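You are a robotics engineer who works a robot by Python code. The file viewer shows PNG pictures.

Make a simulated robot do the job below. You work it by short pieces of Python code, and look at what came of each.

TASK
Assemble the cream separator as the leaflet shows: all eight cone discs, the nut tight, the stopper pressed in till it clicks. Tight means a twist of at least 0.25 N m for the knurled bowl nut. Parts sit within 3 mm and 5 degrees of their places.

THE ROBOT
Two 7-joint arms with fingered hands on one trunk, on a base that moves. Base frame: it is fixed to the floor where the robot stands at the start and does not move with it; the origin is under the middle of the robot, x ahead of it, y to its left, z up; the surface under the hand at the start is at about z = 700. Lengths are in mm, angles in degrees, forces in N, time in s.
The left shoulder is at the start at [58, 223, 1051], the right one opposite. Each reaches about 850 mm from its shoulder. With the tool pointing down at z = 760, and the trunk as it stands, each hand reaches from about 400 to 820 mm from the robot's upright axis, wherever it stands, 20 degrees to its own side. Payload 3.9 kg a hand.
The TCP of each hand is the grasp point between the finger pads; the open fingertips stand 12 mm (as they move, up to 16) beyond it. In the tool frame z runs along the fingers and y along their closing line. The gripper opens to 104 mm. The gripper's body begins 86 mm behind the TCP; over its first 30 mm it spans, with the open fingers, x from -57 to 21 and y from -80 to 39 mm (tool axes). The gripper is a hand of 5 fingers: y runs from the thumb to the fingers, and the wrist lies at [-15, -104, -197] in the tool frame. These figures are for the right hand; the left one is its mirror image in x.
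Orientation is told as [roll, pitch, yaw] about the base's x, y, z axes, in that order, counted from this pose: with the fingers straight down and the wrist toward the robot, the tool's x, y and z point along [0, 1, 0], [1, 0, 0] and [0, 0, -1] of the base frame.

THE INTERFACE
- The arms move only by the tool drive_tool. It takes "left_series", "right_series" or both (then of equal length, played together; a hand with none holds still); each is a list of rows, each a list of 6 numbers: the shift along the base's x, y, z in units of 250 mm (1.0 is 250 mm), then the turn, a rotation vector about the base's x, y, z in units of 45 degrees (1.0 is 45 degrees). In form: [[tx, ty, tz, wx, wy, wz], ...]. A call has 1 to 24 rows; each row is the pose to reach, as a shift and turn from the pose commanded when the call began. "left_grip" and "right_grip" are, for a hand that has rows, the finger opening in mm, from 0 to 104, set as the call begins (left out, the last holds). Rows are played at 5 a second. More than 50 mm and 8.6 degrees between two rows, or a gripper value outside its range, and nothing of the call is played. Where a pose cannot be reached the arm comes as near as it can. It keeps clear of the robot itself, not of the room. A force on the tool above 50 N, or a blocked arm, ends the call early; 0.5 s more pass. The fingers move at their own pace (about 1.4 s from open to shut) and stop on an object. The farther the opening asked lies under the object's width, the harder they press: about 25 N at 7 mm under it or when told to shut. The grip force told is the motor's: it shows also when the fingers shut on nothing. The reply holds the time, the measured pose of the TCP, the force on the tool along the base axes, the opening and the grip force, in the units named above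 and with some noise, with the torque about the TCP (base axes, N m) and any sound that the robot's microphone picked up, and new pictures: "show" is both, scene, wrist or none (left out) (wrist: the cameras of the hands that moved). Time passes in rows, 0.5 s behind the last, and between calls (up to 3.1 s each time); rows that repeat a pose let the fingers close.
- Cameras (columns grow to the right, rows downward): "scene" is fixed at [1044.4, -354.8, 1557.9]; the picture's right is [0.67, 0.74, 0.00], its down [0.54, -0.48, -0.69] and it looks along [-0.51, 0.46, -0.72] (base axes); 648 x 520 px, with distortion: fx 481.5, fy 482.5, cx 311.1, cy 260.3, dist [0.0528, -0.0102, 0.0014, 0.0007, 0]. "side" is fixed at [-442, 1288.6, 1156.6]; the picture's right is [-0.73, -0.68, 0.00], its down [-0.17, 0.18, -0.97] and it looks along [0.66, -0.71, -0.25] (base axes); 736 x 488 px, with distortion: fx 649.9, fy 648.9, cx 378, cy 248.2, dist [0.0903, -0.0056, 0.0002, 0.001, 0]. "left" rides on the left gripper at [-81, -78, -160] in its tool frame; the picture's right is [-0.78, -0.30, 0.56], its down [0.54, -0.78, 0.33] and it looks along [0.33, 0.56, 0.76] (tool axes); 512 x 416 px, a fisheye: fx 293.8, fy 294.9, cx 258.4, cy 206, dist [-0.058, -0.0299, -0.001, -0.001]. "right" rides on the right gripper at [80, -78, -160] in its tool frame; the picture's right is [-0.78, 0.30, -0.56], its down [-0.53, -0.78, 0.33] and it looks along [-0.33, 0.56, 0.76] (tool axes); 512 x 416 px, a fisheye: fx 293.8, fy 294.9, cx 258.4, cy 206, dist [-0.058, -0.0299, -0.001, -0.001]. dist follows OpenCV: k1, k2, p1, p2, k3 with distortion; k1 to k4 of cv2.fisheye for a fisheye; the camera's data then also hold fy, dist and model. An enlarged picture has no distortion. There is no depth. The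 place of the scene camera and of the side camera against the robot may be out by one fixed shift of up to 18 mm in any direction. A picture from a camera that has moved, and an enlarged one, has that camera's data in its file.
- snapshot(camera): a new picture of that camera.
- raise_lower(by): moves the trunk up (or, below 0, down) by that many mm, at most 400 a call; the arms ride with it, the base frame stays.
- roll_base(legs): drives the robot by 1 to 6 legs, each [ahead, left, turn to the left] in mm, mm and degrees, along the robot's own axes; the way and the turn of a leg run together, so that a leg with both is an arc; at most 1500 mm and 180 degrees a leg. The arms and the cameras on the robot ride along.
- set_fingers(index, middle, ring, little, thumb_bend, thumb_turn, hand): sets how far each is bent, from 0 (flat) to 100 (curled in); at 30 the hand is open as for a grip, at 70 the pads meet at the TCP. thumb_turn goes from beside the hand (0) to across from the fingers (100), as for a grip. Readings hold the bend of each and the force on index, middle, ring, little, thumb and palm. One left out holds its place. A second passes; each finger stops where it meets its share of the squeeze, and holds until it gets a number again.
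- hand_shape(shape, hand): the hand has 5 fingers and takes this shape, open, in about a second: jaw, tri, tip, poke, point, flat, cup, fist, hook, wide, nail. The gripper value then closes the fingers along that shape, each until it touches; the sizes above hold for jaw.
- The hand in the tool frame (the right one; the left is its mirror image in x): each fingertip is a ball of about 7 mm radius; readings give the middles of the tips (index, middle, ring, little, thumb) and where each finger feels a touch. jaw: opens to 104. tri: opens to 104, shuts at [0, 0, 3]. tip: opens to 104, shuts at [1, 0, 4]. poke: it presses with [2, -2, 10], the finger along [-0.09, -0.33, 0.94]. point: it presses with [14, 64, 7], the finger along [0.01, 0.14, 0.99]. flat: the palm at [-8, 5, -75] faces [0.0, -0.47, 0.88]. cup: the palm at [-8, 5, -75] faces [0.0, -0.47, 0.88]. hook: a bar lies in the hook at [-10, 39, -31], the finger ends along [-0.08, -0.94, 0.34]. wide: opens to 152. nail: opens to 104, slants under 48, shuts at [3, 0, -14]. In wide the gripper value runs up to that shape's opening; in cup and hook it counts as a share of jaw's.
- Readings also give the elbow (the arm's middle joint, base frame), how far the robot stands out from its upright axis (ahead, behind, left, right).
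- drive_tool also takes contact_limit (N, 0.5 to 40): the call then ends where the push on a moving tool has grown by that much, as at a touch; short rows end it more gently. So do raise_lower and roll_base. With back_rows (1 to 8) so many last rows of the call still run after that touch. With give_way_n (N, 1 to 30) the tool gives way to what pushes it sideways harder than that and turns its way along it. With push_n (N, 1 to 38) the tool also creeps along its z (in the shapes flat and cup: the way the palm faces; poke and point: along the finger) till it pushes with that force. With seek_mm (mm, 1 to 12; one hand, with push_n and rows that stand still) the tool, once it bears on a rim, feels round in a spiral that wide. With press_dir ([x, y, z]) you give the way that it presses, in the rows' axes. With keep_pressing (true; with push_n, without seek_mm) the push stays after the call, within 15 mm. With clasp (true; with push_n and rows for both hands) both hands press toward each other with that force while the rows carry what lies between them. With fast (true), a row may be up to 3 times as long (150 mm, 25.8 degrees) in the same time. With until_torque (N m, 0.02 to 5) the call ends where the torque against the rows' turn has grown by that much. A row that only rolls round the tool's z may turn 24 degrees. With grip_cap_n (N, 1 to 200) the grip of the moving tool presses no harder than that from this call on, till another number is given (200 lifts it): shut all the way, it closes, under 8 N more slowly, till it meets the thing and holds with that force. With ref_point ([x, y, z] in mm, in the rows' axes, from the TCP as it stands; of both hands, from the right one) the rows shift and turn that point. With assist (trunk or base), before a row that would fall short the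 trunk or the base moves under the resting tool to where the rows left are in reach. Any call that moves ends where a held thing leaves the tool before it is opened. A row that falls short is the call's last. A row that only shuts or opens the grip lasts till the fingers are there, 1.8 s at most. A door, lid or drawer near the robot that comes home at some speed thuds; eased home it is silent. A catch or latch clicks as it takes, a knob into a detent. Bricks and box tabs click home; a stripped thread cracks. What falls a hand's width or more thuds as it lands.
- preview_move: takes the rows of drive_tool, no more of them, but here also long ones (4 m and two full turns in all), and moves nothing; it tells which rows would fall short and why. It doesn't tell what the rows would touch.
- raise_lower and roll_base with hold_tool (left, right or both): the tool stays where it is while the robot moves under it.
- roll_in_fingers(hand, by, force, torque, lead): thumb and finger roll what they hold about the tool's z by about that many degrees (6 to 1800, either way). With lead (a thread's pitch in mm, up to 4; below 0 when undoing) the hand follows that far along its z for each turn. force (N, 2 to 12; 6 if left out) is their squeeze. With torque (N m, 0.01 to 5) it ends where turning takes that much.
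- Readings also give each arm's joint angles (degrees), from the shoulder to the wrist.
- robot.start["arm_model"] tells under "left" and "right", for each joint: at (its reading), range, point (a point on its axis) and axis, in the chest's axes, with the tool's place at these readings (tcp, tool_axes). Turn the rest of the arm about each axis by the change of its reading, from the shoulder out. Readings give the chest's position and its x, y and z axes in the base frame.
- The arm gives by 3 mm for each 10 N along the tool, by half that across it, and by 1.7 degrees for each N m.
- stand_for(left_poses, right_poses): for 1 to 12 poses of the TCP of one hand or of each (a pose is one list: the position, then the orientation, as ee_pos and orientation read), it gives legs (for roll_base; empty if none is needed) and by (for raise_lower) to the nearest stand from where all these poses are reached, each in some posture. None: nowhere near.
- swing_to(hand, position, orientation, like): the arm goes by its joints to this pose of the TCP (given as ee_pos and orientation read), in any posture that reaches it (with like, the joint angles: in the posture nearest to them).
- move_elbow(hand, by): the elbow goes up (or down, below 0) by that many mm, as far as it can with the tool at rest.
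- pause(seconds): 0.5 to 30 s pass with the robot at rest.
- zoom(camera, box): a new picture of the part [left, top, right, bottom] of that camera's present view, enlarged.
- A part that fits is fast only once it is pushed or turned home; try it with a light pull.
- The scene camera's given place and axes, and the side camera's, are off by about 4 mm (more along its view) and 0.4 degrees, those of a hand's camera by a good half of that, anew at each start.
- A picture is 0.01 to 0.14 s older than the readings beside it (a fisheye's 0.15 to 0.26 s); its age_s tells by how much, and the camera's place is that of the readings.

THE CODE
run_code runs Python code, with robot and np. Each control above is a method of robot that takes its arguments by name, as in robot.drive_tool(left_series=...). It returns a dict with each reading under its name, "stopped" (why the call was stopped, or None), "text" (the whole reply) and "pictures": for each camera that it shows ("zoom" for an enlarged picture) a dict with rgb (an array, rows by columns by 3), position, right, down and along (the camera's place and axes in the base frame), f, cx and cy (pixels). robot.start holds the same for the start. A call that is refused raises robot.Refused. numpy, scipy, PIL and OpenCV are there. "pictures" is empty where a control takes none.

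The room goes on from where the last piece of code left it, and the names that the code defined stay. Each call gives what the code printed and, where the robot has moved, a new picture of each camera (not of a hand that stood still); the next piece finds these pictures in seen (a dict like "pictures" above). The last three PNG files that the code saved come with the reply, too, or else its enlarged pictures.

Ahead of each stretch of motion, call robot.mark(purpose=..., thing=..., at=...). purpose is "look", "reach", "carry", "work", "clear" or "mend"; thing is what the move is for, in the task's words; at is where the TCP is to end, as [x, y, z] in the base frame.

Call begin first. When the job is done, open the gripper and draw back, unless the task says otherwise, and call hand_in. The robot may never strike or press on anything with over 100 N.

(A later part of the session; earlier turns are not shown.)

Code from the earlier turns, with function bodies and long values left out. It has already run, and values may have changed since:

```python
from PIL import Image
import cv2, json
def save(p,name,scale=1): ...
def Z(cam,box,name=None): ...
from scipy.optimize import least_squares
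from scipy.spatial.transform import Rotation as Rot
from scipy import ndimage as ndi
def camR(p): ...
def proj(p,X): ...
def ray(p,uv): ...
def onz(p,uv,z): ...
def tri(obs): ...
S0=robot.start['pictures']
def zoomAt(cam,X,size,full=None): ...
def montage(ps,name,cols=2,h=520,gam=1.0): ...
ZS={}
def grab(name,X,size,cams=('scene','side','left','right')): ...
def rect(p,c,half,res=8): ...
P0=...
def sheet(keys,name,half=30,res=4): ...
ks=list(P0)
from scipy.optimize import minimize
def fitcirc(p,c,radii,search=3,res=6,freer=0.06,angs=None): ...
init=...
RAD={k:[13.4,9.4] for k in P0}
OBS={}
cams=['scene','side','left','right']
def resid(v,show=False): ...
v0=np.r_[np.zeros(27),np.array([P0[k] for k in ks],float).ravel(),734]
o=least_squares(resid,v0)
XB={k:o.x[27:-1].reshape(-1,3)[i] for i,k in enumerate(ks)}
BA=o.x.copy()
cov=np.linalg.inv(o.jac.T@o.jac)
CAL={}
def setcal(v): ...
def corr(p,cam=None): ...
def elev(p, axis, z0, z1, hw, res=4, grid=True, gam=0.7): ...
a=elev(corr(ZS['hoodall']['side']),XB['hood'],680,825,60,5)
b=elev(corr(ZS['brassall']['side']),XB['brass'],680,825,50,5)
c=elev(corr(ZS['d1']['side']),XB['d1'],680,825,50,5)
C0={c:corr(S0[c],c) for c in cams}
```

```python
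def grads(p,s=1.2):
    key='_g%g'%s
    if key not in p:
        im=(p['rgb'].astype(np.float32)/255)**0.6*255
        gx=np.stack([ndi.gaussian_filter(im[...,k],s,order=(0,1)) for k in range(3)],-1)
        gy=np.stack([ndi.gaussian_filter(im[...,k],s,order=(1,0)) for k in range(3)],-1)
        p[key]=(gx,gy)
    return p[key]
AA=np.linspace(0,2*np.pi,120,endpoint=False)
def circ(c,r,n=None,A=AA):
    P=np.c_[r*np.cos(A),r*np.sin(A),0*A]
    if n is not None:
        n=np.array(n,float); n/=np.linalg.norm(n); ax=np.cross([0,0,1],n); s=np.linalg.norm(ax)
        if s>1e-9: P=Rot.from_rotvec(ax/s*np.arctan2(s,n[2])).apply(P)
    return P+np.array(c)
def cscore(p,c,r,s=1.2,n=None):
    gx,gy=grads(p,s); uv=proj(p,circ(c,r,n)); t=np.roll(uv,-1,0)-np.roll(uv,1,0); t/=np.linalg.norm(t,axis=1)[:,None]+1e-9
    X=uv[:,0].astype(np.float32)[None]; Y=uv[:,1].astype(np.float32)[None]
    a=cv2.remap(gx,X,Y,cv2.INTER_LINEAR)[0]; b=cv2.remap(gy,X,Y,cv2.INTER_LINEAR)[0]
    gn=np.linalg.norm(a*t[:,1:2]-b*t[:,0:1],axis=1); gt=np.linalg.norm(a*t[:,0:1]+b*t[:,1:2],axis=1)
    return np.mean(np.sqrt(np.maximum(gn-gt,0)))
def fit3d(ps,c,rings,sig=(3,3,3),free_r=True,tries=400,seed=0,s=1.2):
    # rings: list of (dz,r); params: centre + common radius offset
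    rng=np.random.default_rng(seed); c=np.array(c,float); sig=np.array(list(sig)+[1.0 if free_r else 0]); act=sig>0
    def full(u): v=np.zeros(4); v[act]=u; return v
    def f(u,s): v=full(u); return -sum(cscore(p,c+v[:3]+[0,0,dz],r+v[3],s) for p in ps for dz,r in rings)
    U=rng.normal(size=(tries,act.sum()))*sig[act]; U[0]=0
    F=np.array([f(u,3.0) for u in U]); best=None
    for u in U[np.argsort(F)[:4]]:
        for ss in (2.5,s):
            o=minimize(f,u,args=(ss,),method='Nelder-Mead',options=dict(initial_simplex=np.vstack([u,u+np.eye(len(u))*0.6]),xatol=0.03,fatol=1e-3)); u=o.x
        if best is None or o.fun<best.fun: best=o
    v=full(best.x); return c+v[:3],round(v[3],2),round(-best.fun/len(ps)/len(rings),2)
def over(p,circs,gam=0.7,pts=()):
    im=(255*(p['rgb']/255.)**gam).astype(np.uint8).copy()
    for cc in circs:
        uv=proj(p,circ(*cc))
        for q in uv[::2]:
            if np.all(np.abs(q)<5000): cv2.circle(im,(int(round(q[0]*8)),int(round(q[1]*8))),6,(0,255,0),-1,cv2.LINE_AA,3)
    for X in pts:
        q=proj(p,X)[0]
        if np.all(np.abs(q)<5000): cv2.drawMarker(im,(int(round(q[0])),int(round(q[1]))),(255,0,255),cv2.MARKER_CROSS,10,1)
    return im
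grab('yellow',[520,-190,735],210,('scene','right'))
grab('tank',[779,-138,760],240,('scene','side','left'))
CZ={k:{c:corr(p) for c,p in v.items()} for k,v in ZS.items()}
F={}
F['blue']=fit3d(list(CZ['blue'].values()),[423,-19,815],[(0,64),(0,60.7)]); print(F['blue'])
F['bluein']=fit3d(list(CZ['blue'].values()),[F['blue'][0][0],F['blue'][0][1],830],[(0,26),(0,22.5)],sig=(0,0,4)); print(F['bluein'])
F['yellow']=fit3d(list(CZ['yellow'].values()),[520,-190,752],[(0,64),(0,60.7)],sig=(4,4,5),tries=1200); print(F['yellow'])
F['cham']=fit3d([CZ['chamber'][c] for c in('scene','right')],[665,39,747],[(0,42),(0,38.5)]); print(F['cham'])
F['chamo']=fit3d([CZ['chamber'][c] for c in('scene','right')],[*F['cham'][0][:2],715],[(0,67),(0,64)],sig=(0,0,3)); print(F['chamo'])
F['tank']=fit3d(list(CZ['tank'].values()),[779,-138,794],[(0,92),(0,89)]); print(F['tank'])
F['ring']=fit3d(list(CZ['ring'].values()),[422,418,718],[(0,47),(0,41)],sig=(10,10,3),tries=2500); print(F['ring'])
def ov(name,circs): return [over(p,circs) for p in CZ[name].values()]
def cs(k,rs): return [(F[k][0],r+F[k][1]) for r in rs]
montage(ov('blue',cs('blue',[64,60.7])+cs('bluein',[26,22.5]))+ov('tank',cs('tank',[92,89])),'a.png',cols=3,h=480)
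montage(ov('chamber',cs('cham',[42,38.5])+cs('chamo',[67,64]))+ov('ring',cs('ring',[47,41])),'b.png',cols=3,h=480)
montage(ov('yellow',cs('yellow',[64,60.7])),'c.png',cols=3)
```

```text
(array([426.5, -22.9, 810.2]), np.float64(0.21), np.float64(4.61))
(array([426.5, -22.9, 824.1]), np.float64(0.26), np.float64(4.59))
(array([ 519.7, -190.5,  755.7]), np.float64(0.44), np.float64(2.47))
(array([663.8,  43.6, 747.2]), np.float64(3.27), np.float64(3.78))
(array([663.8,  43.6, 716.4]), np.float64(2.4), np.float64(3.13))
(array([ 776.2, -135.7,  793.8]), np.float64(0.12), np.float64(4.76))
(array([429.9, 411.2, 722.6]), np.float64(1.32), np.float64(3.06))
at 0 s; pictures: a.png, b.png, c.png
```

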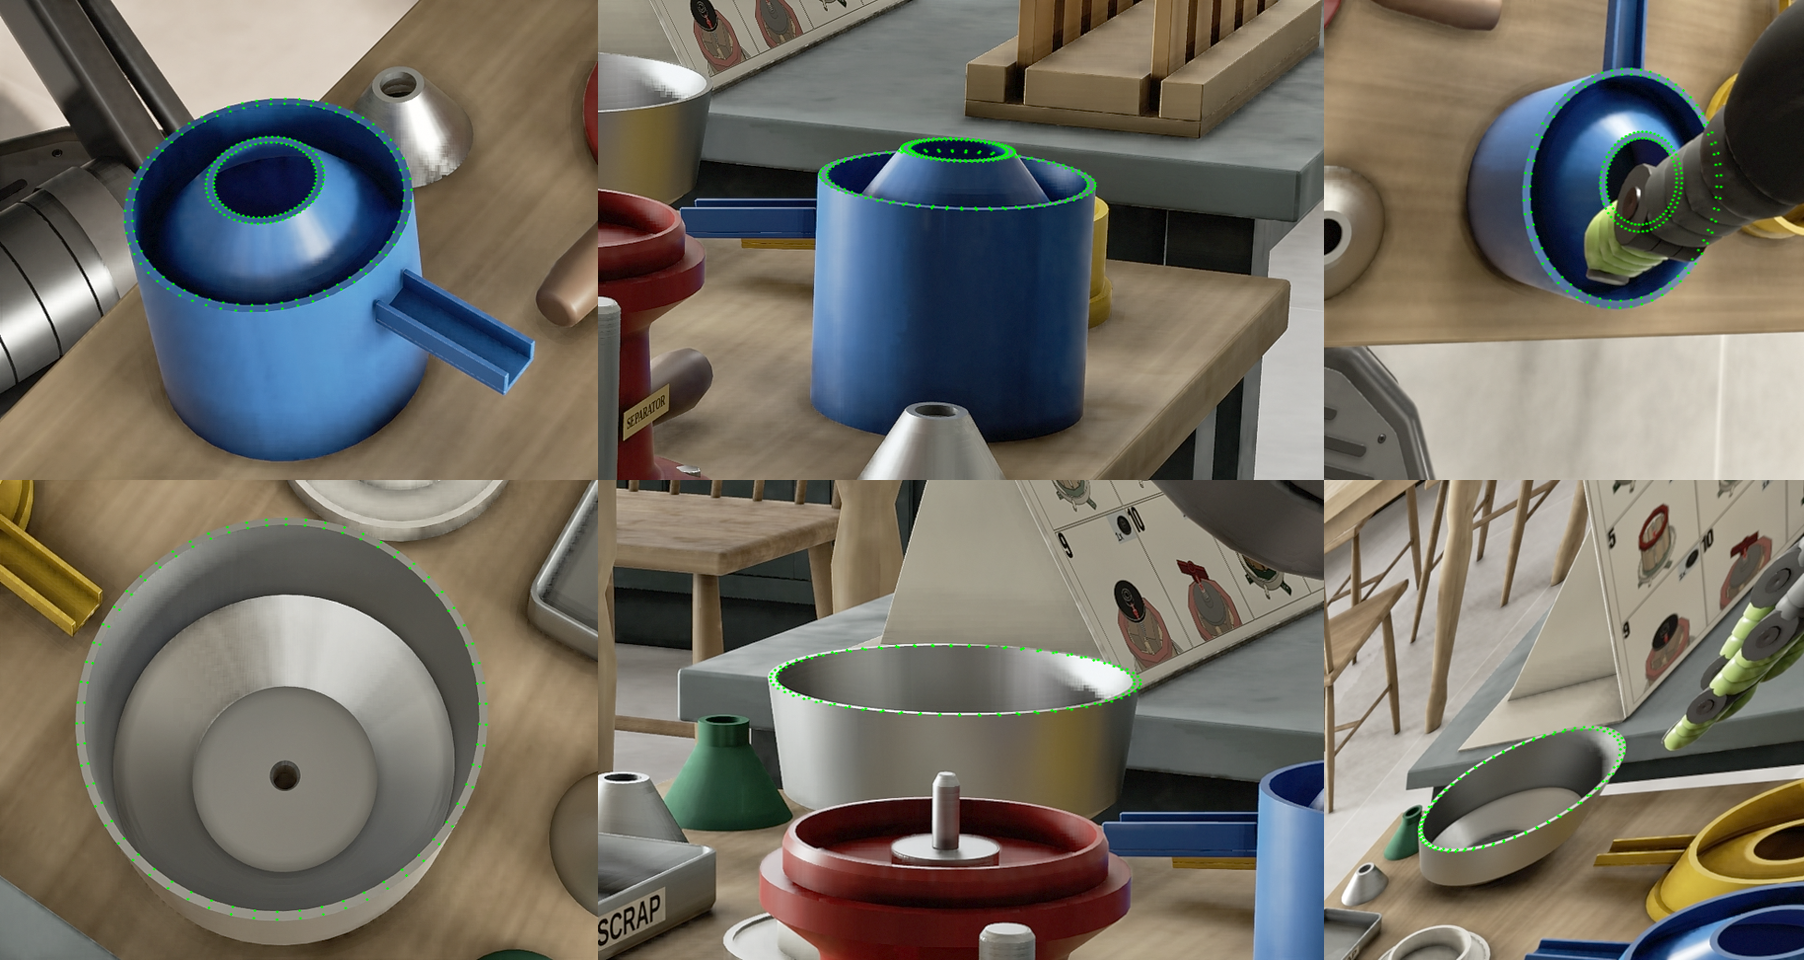

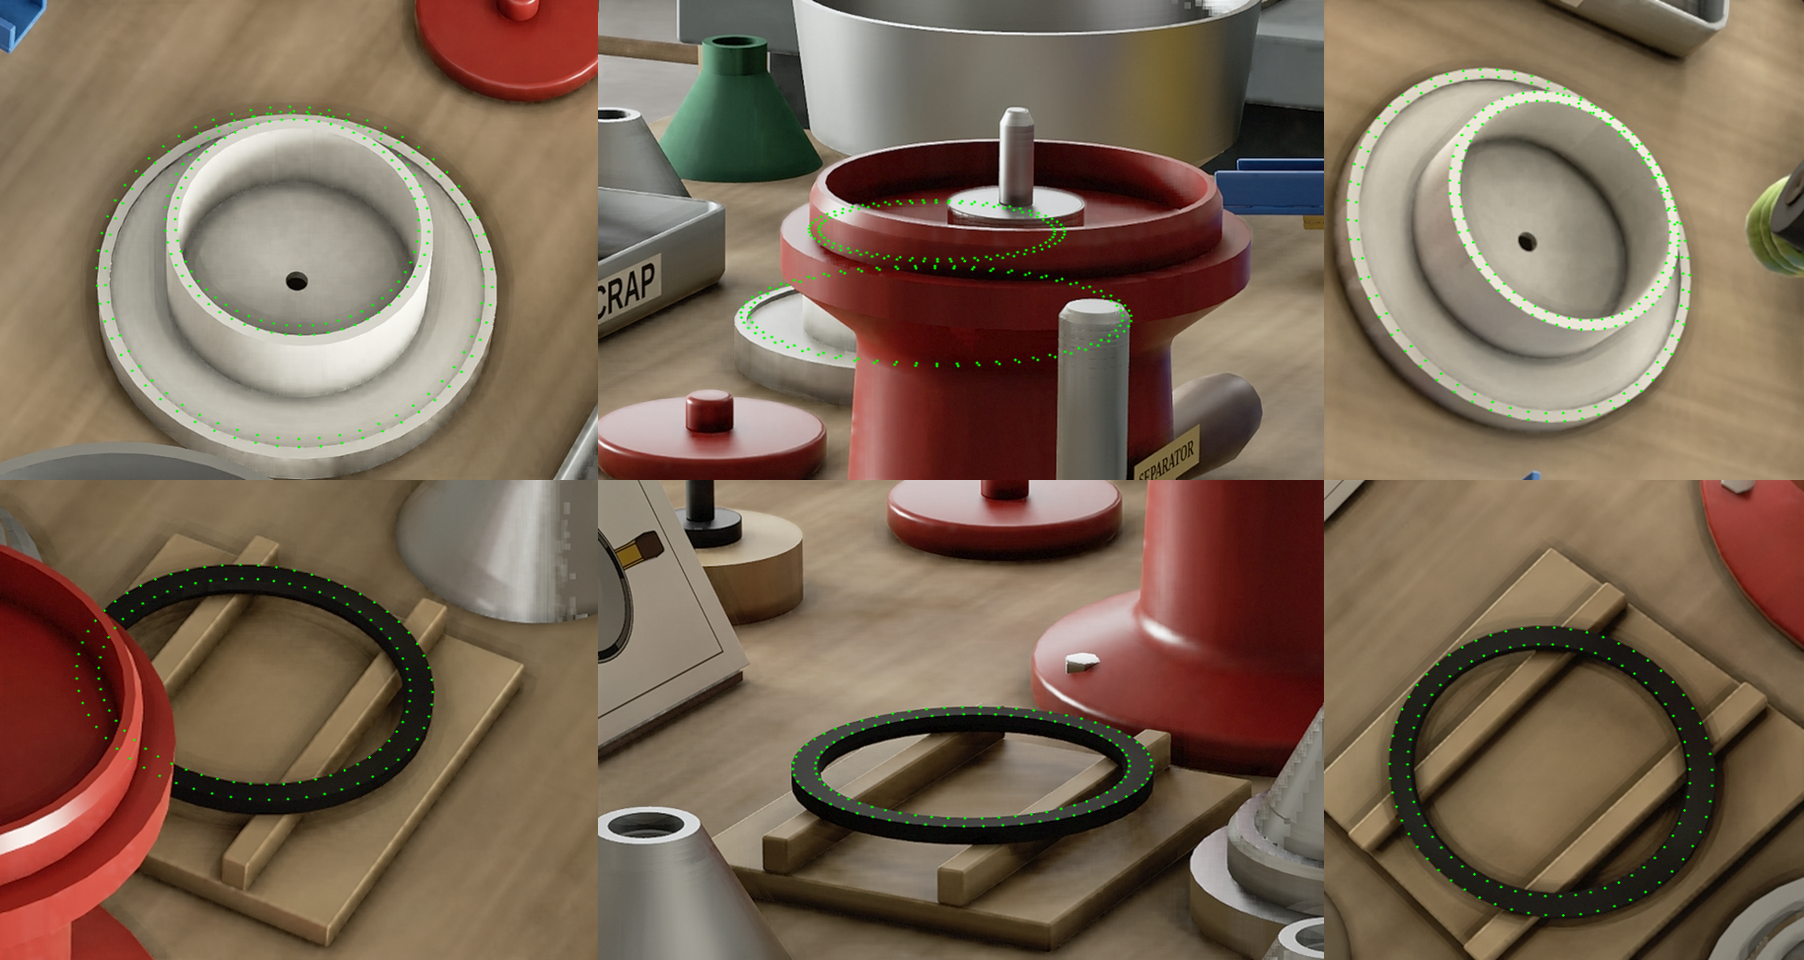

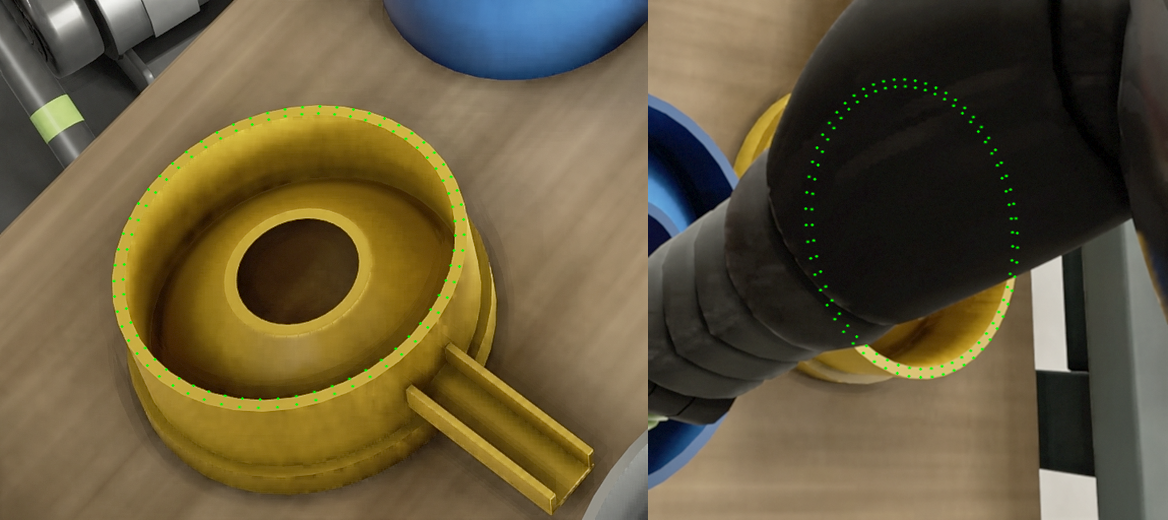

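```python
ch=[CZ['chamber'][c] for c in('scene','right')]
F['cham']=fit3d(ch,[663.5,42,745],[(0,45.2),(0,41.5)],sig=(1.5,1.5,1.5),tries=800); print(F['cham'])
F['chamo']=fit3d(ch,[*F['cham'][0][:2],715],[(0,69.3),(0,65.5)],sig=(0,0,3)); print(F['chamo'])
def zr_scan(ps,axis,zs,rs,top=8):
    M=np.array([[sum(cscore(p,[axis[0],axis[1],z],r) for p in ps)/len(ps) for r in rs] for z in zs])
    mx=(M==ndi.maximum_filter(M,5)); idx=np.argwhere(mx); idx=idx[np.argsort(-M[mx])][:top]
    return [(round(zs[i],1),round(rs[j],1),round(M[i,j],2)) for i,j in idx]
def pz(l): print([tuple(float(a) for a in t) for t in l])
pz(zr_scan(ch,F['cham'][0],np.arange(698,750,0.4),np.arange(2,72,0.4),12))
tk=[CZ['tank'][c] for c in('scene',)]
pz(zr_scan(tk,F['tank'][0],np.arange(698,780,0.4),np.arange(2,92,0.4),10))
pz(zr_scan([CZ['yellow']['scene']],F['yellow'][0],np.arange(698,760,0.4),np.arange(15,72,0.4),12))
pz(zr_scan(list(CZ['housing'].values()),XB['spindle'],np.arange(800,840,0.4),np.arange(15,72,0.4),12))
grab('stopall',[649,311,765],150,('scene','side','right')); grab('floatall',[633,190,710],100,('scene','side','right'))
grab('crank',[490,130,750],200,('scene','left','right'))
CZ={k:{c:corr(p) for c,p in v.items()} for k,v in ZS.items()}
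a=elev(CZ['stopall']['side'],XB['stopper'],690,835,35,5)
b=elev(CZ['floatall']['side'],XB['float'],690,835,45,5)
c=elev(CZ['tank']['side'],F['tank'][0],690,835,100,5)
Image.fromarray(np.hstack([a,b,c])).save('a.png')
montage(list(CZ['crank'].values())+list(CZ['stopall'].values()),'b.png',cols=3,gam=0.7)
montage([rect(CZ['blue']['scene'],[470,0,796],110,3),rect(CZ['blue']['right'],[470,0,796],110,3),rect(CZ['yellow']['scene'],[560,-175,745],110,3)],'c.png',cols=3,h=661,gam=.7)
```

```text
(array([665.9,  43.1, 744.4]), np.float64(0.43), np.float64(4.93))
(array([665.9,  43.1, 713.5]), np.float64(0.67), np.float64(4.97))
[(711.2, 3.6, 7.52), (713.6, 70.0, 6.03), (744.4, 41.6, 5.26), (744.4, 46.0, 4.7), (713.6, 66.0, 4.2), (748.0, 43.6, 3.59), (717.2, 68.0, 3.24), (709.2, 68.0, 3.12), (702.8, 70.4, 2.97), (701.2, 70.4, 2.95), (705.2, 70.4, 2.94), (740.8, 44.0, 2.9)]
[(711.6, 7.2, 5.89), (708.0, 6.0, 5.02), (732.0, 83.2, 4.3), (711.2, 44.8, 4.22), (737.6, 80.8, 3.96), (744.8, 77.6, 3.34), (750.0, 75.2, 3.24), (708.0, 46.0, 2.81), (726.4, 86.0, 2.61), (723.2, 87.6, 2.45)]
[(740.8, 22.6, 7.63), (754.8, 65.4, 4.88), (755.2, 61.0, 4.79), (758.8, 62.6, 3.88), (744.8, 25.0, 3.58), (740.0, 27.8, 3.33), (735.6, 25.8, 3.3), (744.0, 59.4, 2.51), (717.2, 38.6, 2.45), (752.0, 29.4, 2.41), (698.4, 69.4, 2.28), (729.6, 46.2, 2.27)]
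[(827.2, 20.2, 7.11), (833.2, 55.4, 5.35), (833.6, 58.6, 4.07), (819.2, 68.6, 3.65), (829.2, 60.6, 3.23), (830.8, 61.4, 3.17), (819.2, 60.2, 3.03), (823.6, 60.6, 3.02), (827.6, 57.8, 2.93), (807.2, 68.6, 2.92), (824.4, 55.8, 2.68), (817.2, 23.8, 2.62)]
at 0 s; pictures: a.png, b.png, c.png
```

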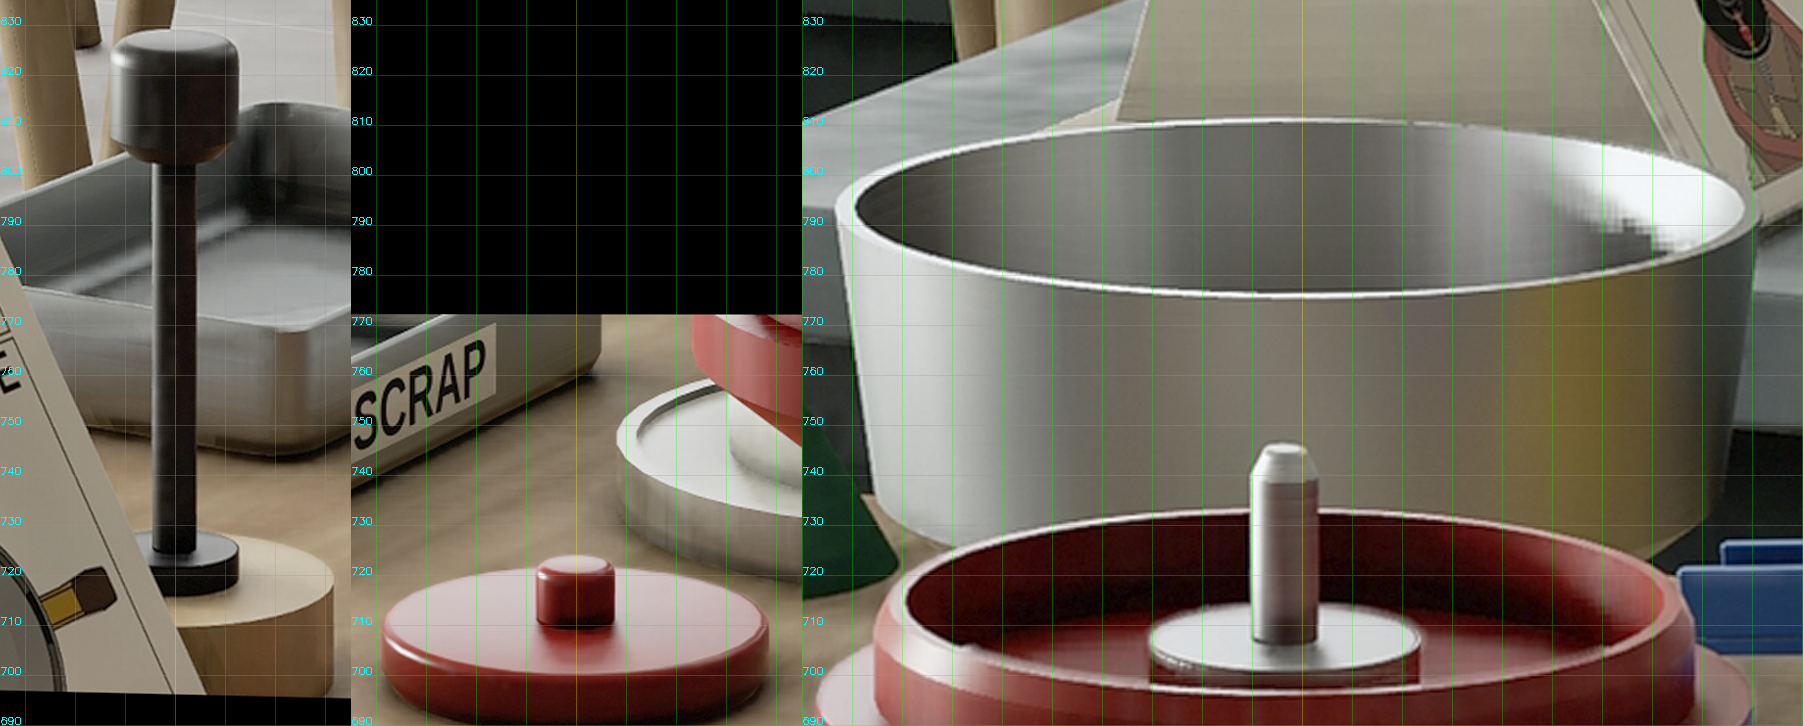

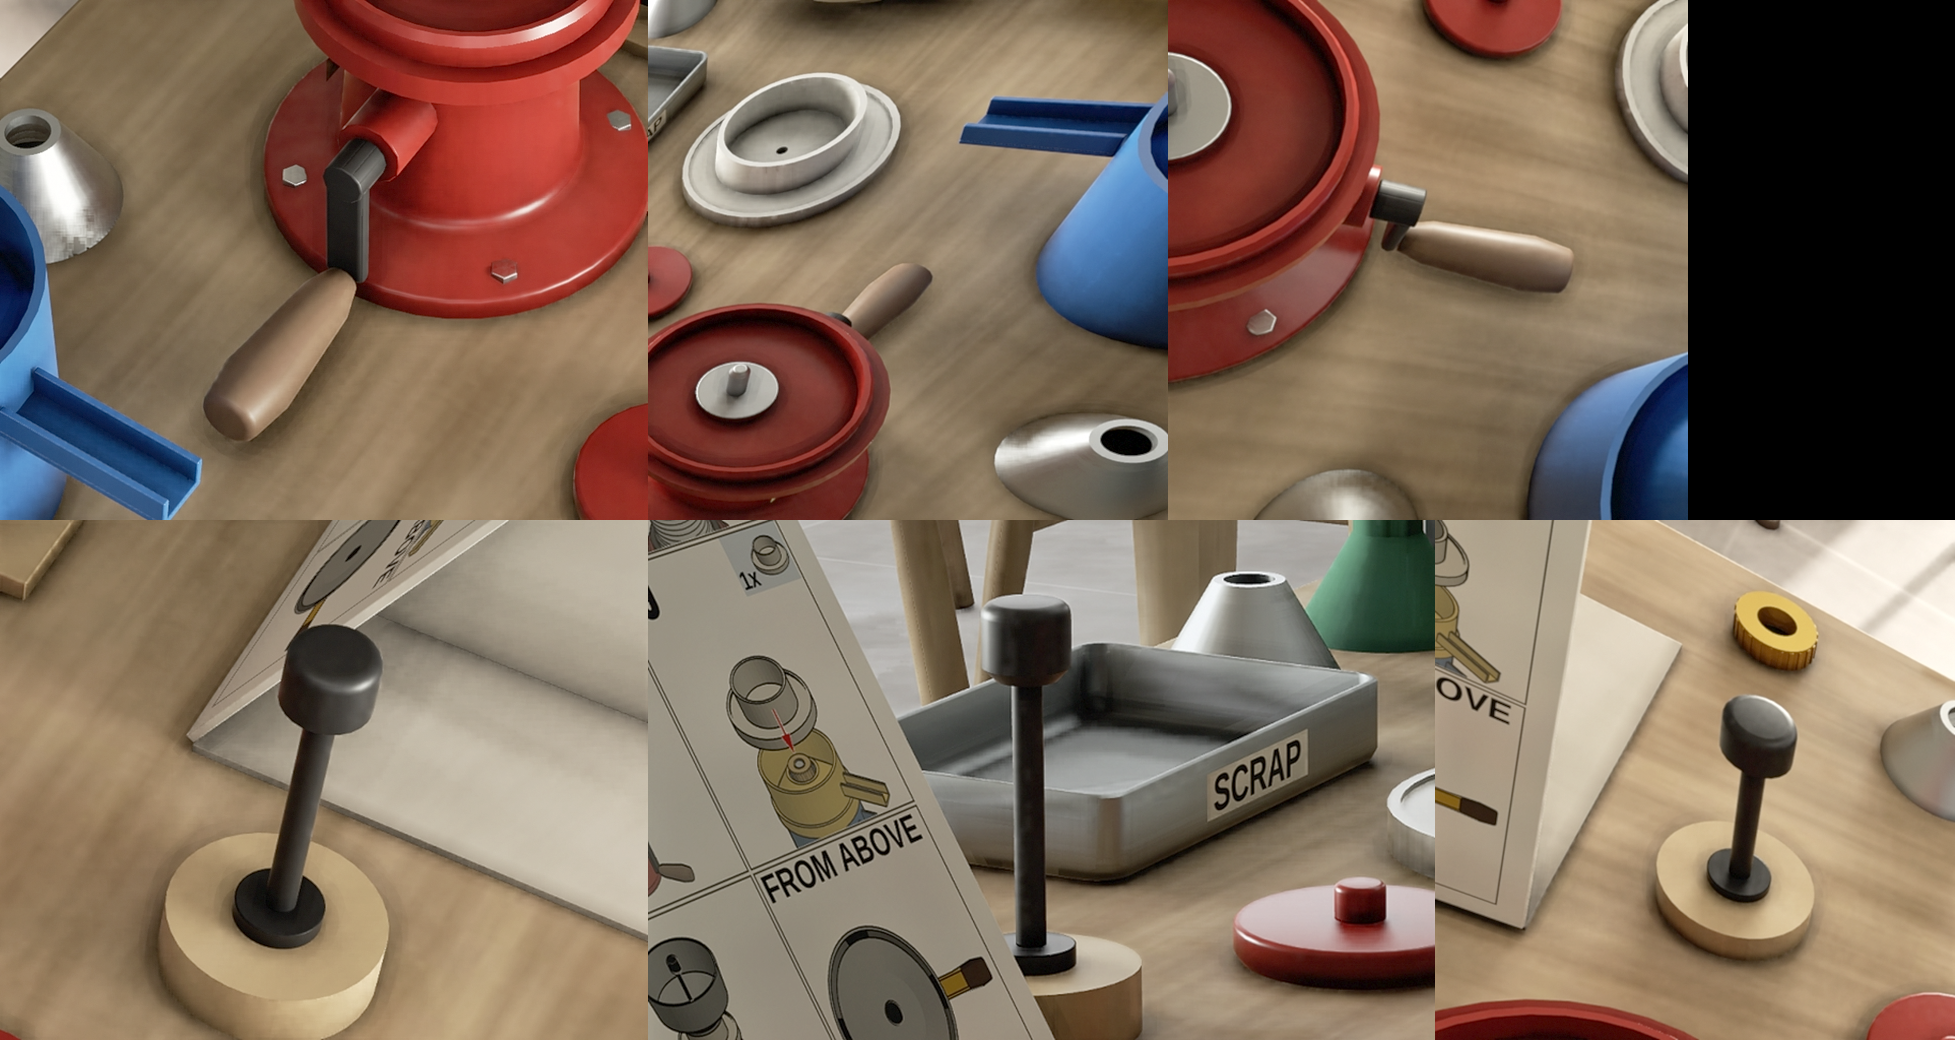

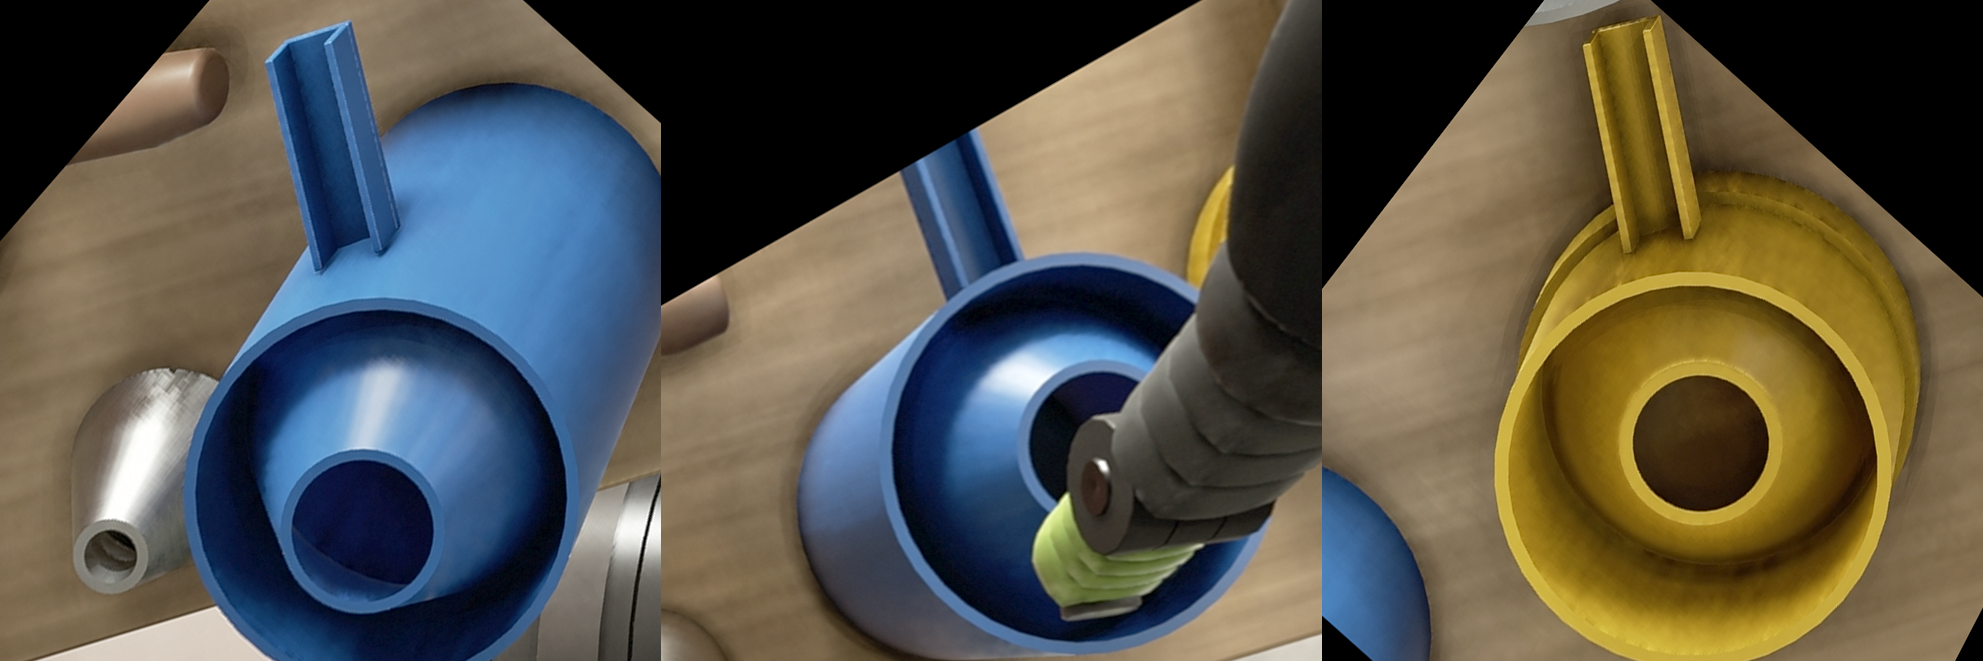

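```python
ZT=699.4
sc=C0['scene']; sd=C0['side']
for n,uv in dict(nearleft=(363,130),farleft=(556,189),nearright=(95,398),faredge=(420,520)).items(): print(n,onz(sc,uv,ZT))
print('leaf top-left',tri([(sc,(541,105)),(sd,(119,204))]))
print('leaf bot-right',tri([(sc,(397,262)),(sd,(328,293)),(C0['left'],(381,179))]))
print('leaf top-right',tri([(sd,(271,174)),(C0['left'],(281,70))]))
print('leaf bot-left',onz(sd,(199,365),ZT), 'plate',onz(sc,(472,294),ZT),onz(sc,(522,194),ZT))
print('tray',[onz(sc,uv,ZT+28) for uv in[(406,336),(461,360),(425,443),(365,406)]])
print('green',onz(sd,(366,221),751),tri([(sd,(366,221)),(C0['left'],(421,5))]))
k=CZ['crank']; s=512/520
e=tri([(k['scene'],(226,413)),(k['right'],((1568-1168)*s,271*s))]); print('handle end',e)
sh=tri([(k['scene'],(343,185)),(k['right'],((1422-1168)*s,208*s))]); print('shaft end',sh)
H=XB['spindle'].copy()
for q in(e[0],sh[0]): print(np.degrees(np.arctan2(q[1]-H[1],q[0]-H[0])))
for uv in [(294,174),(505,269),(620,119)]:
    q=onz(k['scene'],uv,713); print('bolt',q,np.hypot(*(q-H)[:2]),np.degrees(np.arctan2(q[1]-H[1],q[0]-H[0])))
p=Z('side',[380,200,736,488]); save(((p['rgb']/255.)**0.55*255).astype(np.uint8),'a.png',1.6)
p=Z('scene',[0,100,330,420]); save(((p['rgb']/255.)**0.55*255).astype(np.uint8),'b.png',1.6)
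montage([zoomAt('side',[377,477,1130],260),zoomAt('scene',[377,477,1130],260),zoomAt('scene',[430,76,1070],260)],'c.png',gam=0.6)
```

```text
nearleft [104.1 732.9 699.4]
farleft [686.9 913.1 699.4]
nearright [ 426.7 -345.7  699.4]
faredge [978.9 -48.3 699.4]
leaf top-left (array([602.7, 801.1, 963.3]), array([0.6, 0.6]))
leaf bot-right (array([578. , 358.3, 705.2]), array([2.4, 2.9, 2.9]))
leaf top-right (array([714.6, 398.3, 965. ]), array([1.1, 1.1]))
leaf bot-left [468.  753.7 699.4] plate [758.7 412.3 699.4] [635.7 822.7 699.4]
tray [array([743.8, 191.2, 727.4]), array([853. , 228.8, 727.4]), array([910.5,  43.7, 727.4]), array([794.1,  15.2, 727.4])]
green [ 926.7 -124.8  751. ] (array([ 938.9, -133.1,  748.9]), array([3.1, 3.1]))
handle end (array([503.6,  77.1, 723.9]), array([0.1, 0.1]))
shaft end (array([480.6, 156.5, 775.5]), array([0.5, 0.5]))
-73.4614356940106
-73.10298307789589
bolt [418.1 185.9 713. ] 69.85927275182345 -120.31080095738373
bolt [514.5 214.3 713. ] 68.9050646391031 -27.55994157995234
bolt [485.5 310.  713. ] 71.41211657912315 63.305206629121315
at 0 s; pictures: a.png, b.png, c.png
```

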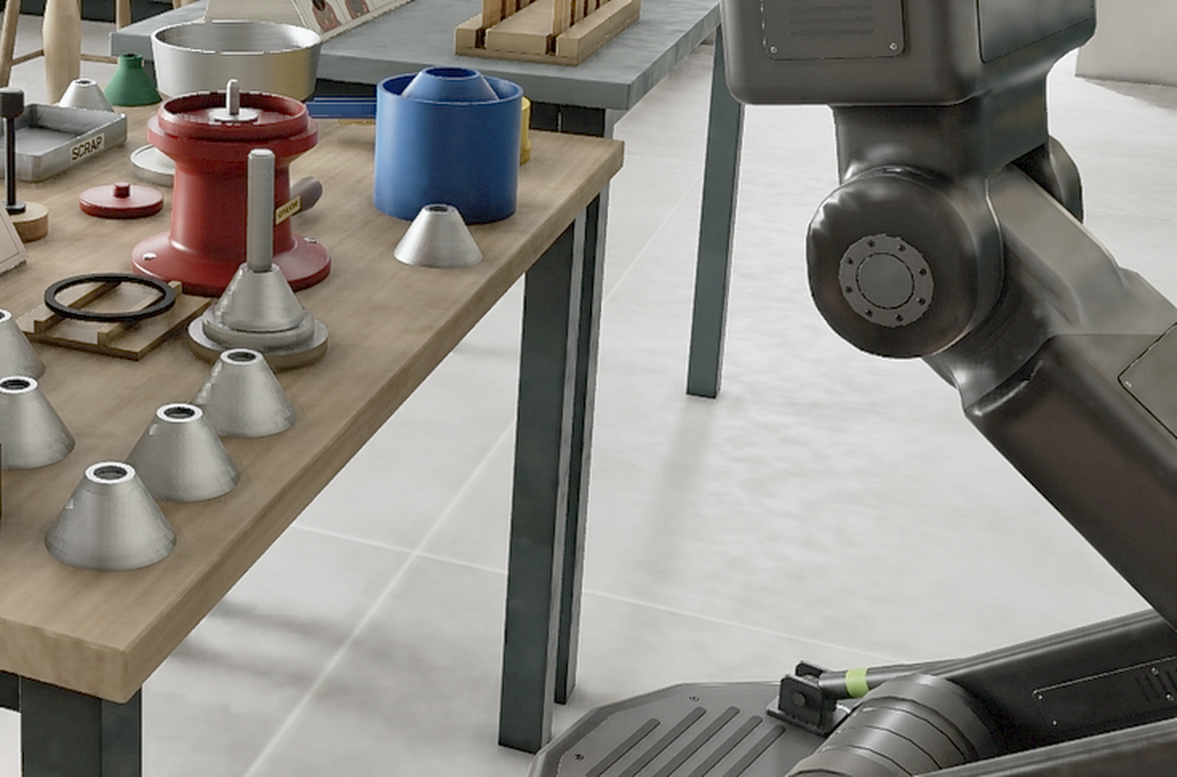

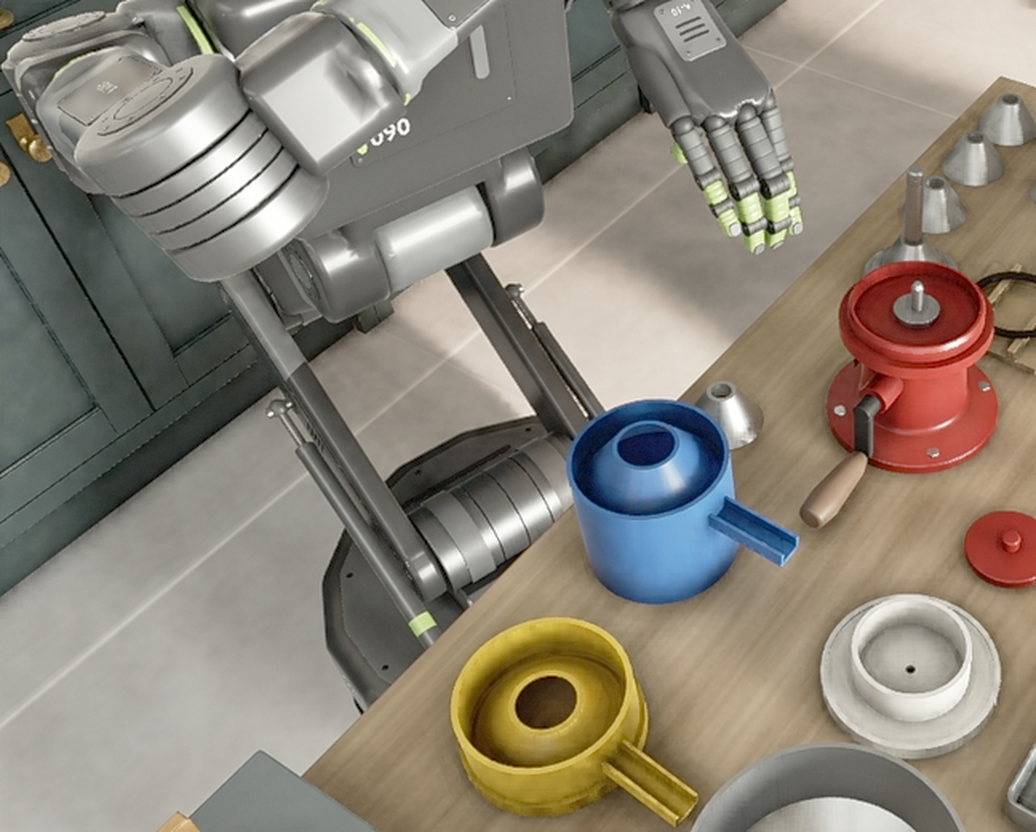

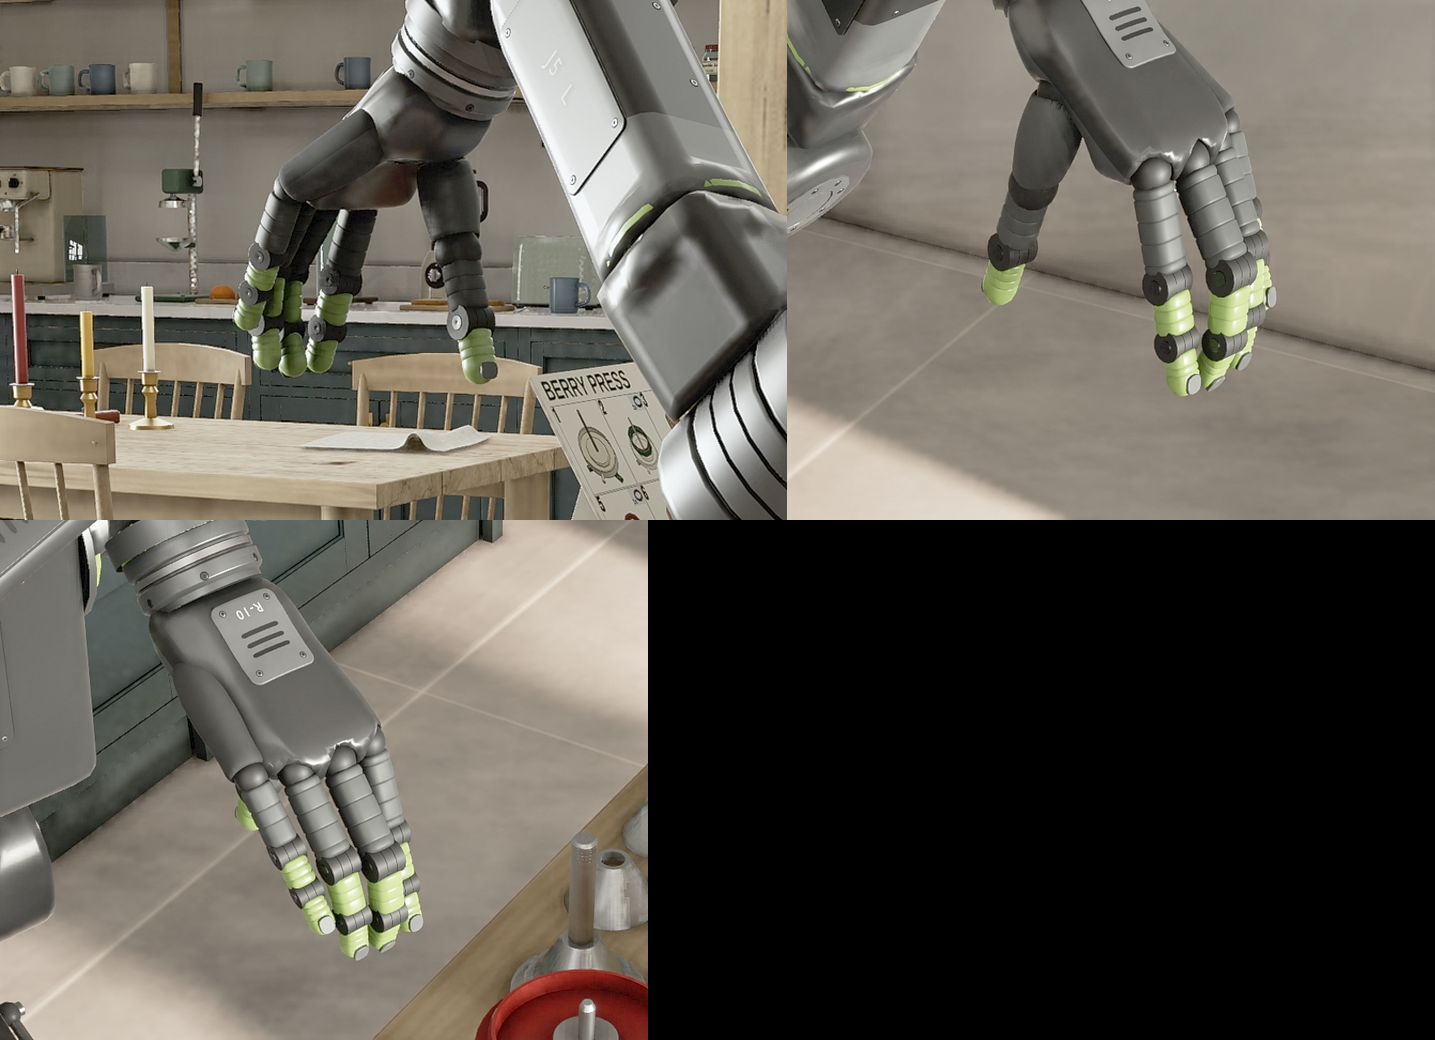

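```python
r=robot.snapshot(camera='left'); print(r.keys()); print(r['text'][:600])
for i in range(4):
    r=robot.snapshot(camera='left'); p=r['pictures']['left']; print(np.round(p['position'],2).tolist(),np.round(p['along'],4).tolist())
R0=np.array([[0,1,0],[1,0,0],[0,0,-1]],float).T
def RR(rpy): return Rot.from_euler('xyz',rpy,degrees=True).as_matrix()@R0
def RPY(R): return Rot.from_matrix(R@R0.T).as_euler('xyz',degrees=True)
AM=robot.start['arm_model']
def fk(h,q,chest):
    m=AM[h]; R=np.eye(3); t=np.zeros(3); P=[]
    for i in range(7):
        a=np.array(m['axis'][i]); a/=np.linalg.norm(a); p=np.array(m['point'][i])
        P.append(R@p+t)
        Ri=Rot.from_rotvec(a*np.radians(q[i]-m['at'][i])).as_matrix()
        t=R@(p-Ri@p)+t; R=R@Ri
    cp,cR=chest
    P=np.array(P+[R@np.array(m['tcp'])+t])@cR.T+cp
    return P,cR@R@np.array(m['tool_axes']).T
def chestof(r): return np.array(r['chest position']),np.array(r['chest axes']).T
CH=chestof(robot.start)
def ik(h,pos,R,q0,chest,wq=0.02):
    lo,hi=np.array(AM[h]['range']).T; q0=np.clip(np.array(q0,float),lo+1,hi-1); mid=(lo+hi)/2
    def f(q):
        P,Rt=fk(h,q,chest)
        return np.r_[P[-1]-pos,np.degrees(Rot.from_matrix(Rt@R.T).as_rotvec())*4,(q-q0)*wq,0.15*np.maximum(0,np.abs(q-mid)-((hi-lo)/2-15))]
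    o=least_squares(f,q0,bounds=(lo,hi)); P,_=fk(h,o.x,chest)
    return o.x,np.linalg.norm(o.fun[:3]),np.linalg.norm(o.fun[3:6])/4,P
q=AM['left']['at']
XB['ring']=F['ring'][0]
for name,pos,o in [('base',[320,371,835],[0,0,0]),('baseplace',[453,246,1000],[0,0,0]),('ring',[430,411,722],[-30,0,17]),('ringhi',[453,246,1000],[-30,0,0]),('ringlo',[453,246,845],[-30,0,0])]+[(k,XB[k]-[0,0,8],[-28,0,y]) for k,y in [('d5',10),('d3',20),('d2',30),('d1',30),('d4',20),('d6',-20)]]+[('brass',XB['brass'],[0,0,30]),('hood',XB['hood'],[0,0,30])]:
    qq,e1,e2,P=ik('left',np.array(pos,float),RR(o),q,CH); print(name,qq,round(e1,1),round(e2,1),'elbow',P[3],'wrist',P[5])
```

```text
dict_keys(['stopped', 'text', 'taken', 'pictures'])
taken
[297.4, 398.4, 1252.7] [0.5546, 0.3333, -0.7624]
[297.4, 398.4, 1252.7] [0.5546, 0.3333, -0.7624]
[297.4, 398.4, 1252.7] [0.5546, 0.3333, -0.7624]
[297.4, 398.4, 1252.7] [0.5546, 0.3333, -0.7624]
base [-11.   47.   42.5 144.   60.3 -95.1  18.9] 3.2 0.7 elbow [ -4.2 471.4 844.7] wrist [ 219.4  390.5 1032.7]
baseplace [-12.8 124.6  40.4 124.7  91.3 -61.3  61.5] 0.0 0.0 elbow [ 146.3  484.9 1226.1] wrist [ 348.6  261.  1197.2]
ring [ -6.7  40.9  27.  110.3  63.5 -63.6  19.9] 0.0 0.0 elbow [  6.4 443.9 812.7] wrist [297.5 487.2 885.3]
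ringhi [ 55.   55.1  -5.5 122.2  79.7 -94.8  53.5] 0.0 0.0 elbow [205.7 490.3 931.2] wrist [ 348.6  357.6 1163.3]
ringlo [ 21.2  51.    1.6 125.7  65.4 -76.5  42. ] 0.0 0.0 elbow [118.  477.8 852.5] wrist [ 348.6  357.6 1008.3]
d5 [ -0.7  49.9  33.3  85.4  81.3 -71.2  -7.6] 0.0 0.0 elbow [ 37.7 480.3 847.4] wrist [301.6 620.3 898.6]
d3 [-20.6  18.6  64.8 119.2  74.  -85.3  -4.8] 0.0 0.0 elbow [-88.6 344.3 782.2] wrist [114.  537.5 898.6]
d2 [-18.1  22.9  74.7 105.3  73.5 -87.3  -9.1] 0.0 0.0 elbow [-74.8 368.1 786.9] wrist [ 72.3 608.5 898.6]
d1 [-18.2  34.2  79.4  83.4  76.8 -88.8 -20.7] 0.0 0.0 elbow [-60.6 423.1 818.2] wrist [ 43.8 696.1 898.6]
d4 [-10.3  41.4  57.6  85.7  77.6 -80.6 -13.3] 0.0 0.0 elbow [-12.4 452.1 825.7] wrist [184.8 670.5 898.6]
d6 [  6.9  35.6 -16.2 136.   46.3 -71.8  30.2] 0.0 0.0 elbow [ 63.8 408.9 779.7] wrist [285.2 239.4 898.5]
brass [ -0.1  65.9  28.4  68.7  62.1 -59.6  -1.2] 0.0 0.0 elbow [ 53.6 525.6 923.6] wrist [303.  696.1 948.7]
hood [-11.3  50.5  65.2  91.6  53.6 -84.9  -9.1] 0.0 0.0 elbow [ -4.3 486.9 865.1] wrist [ 187.6  670.7 1010.9]
at 0 s; pictures: none, as the robot has not moved
```

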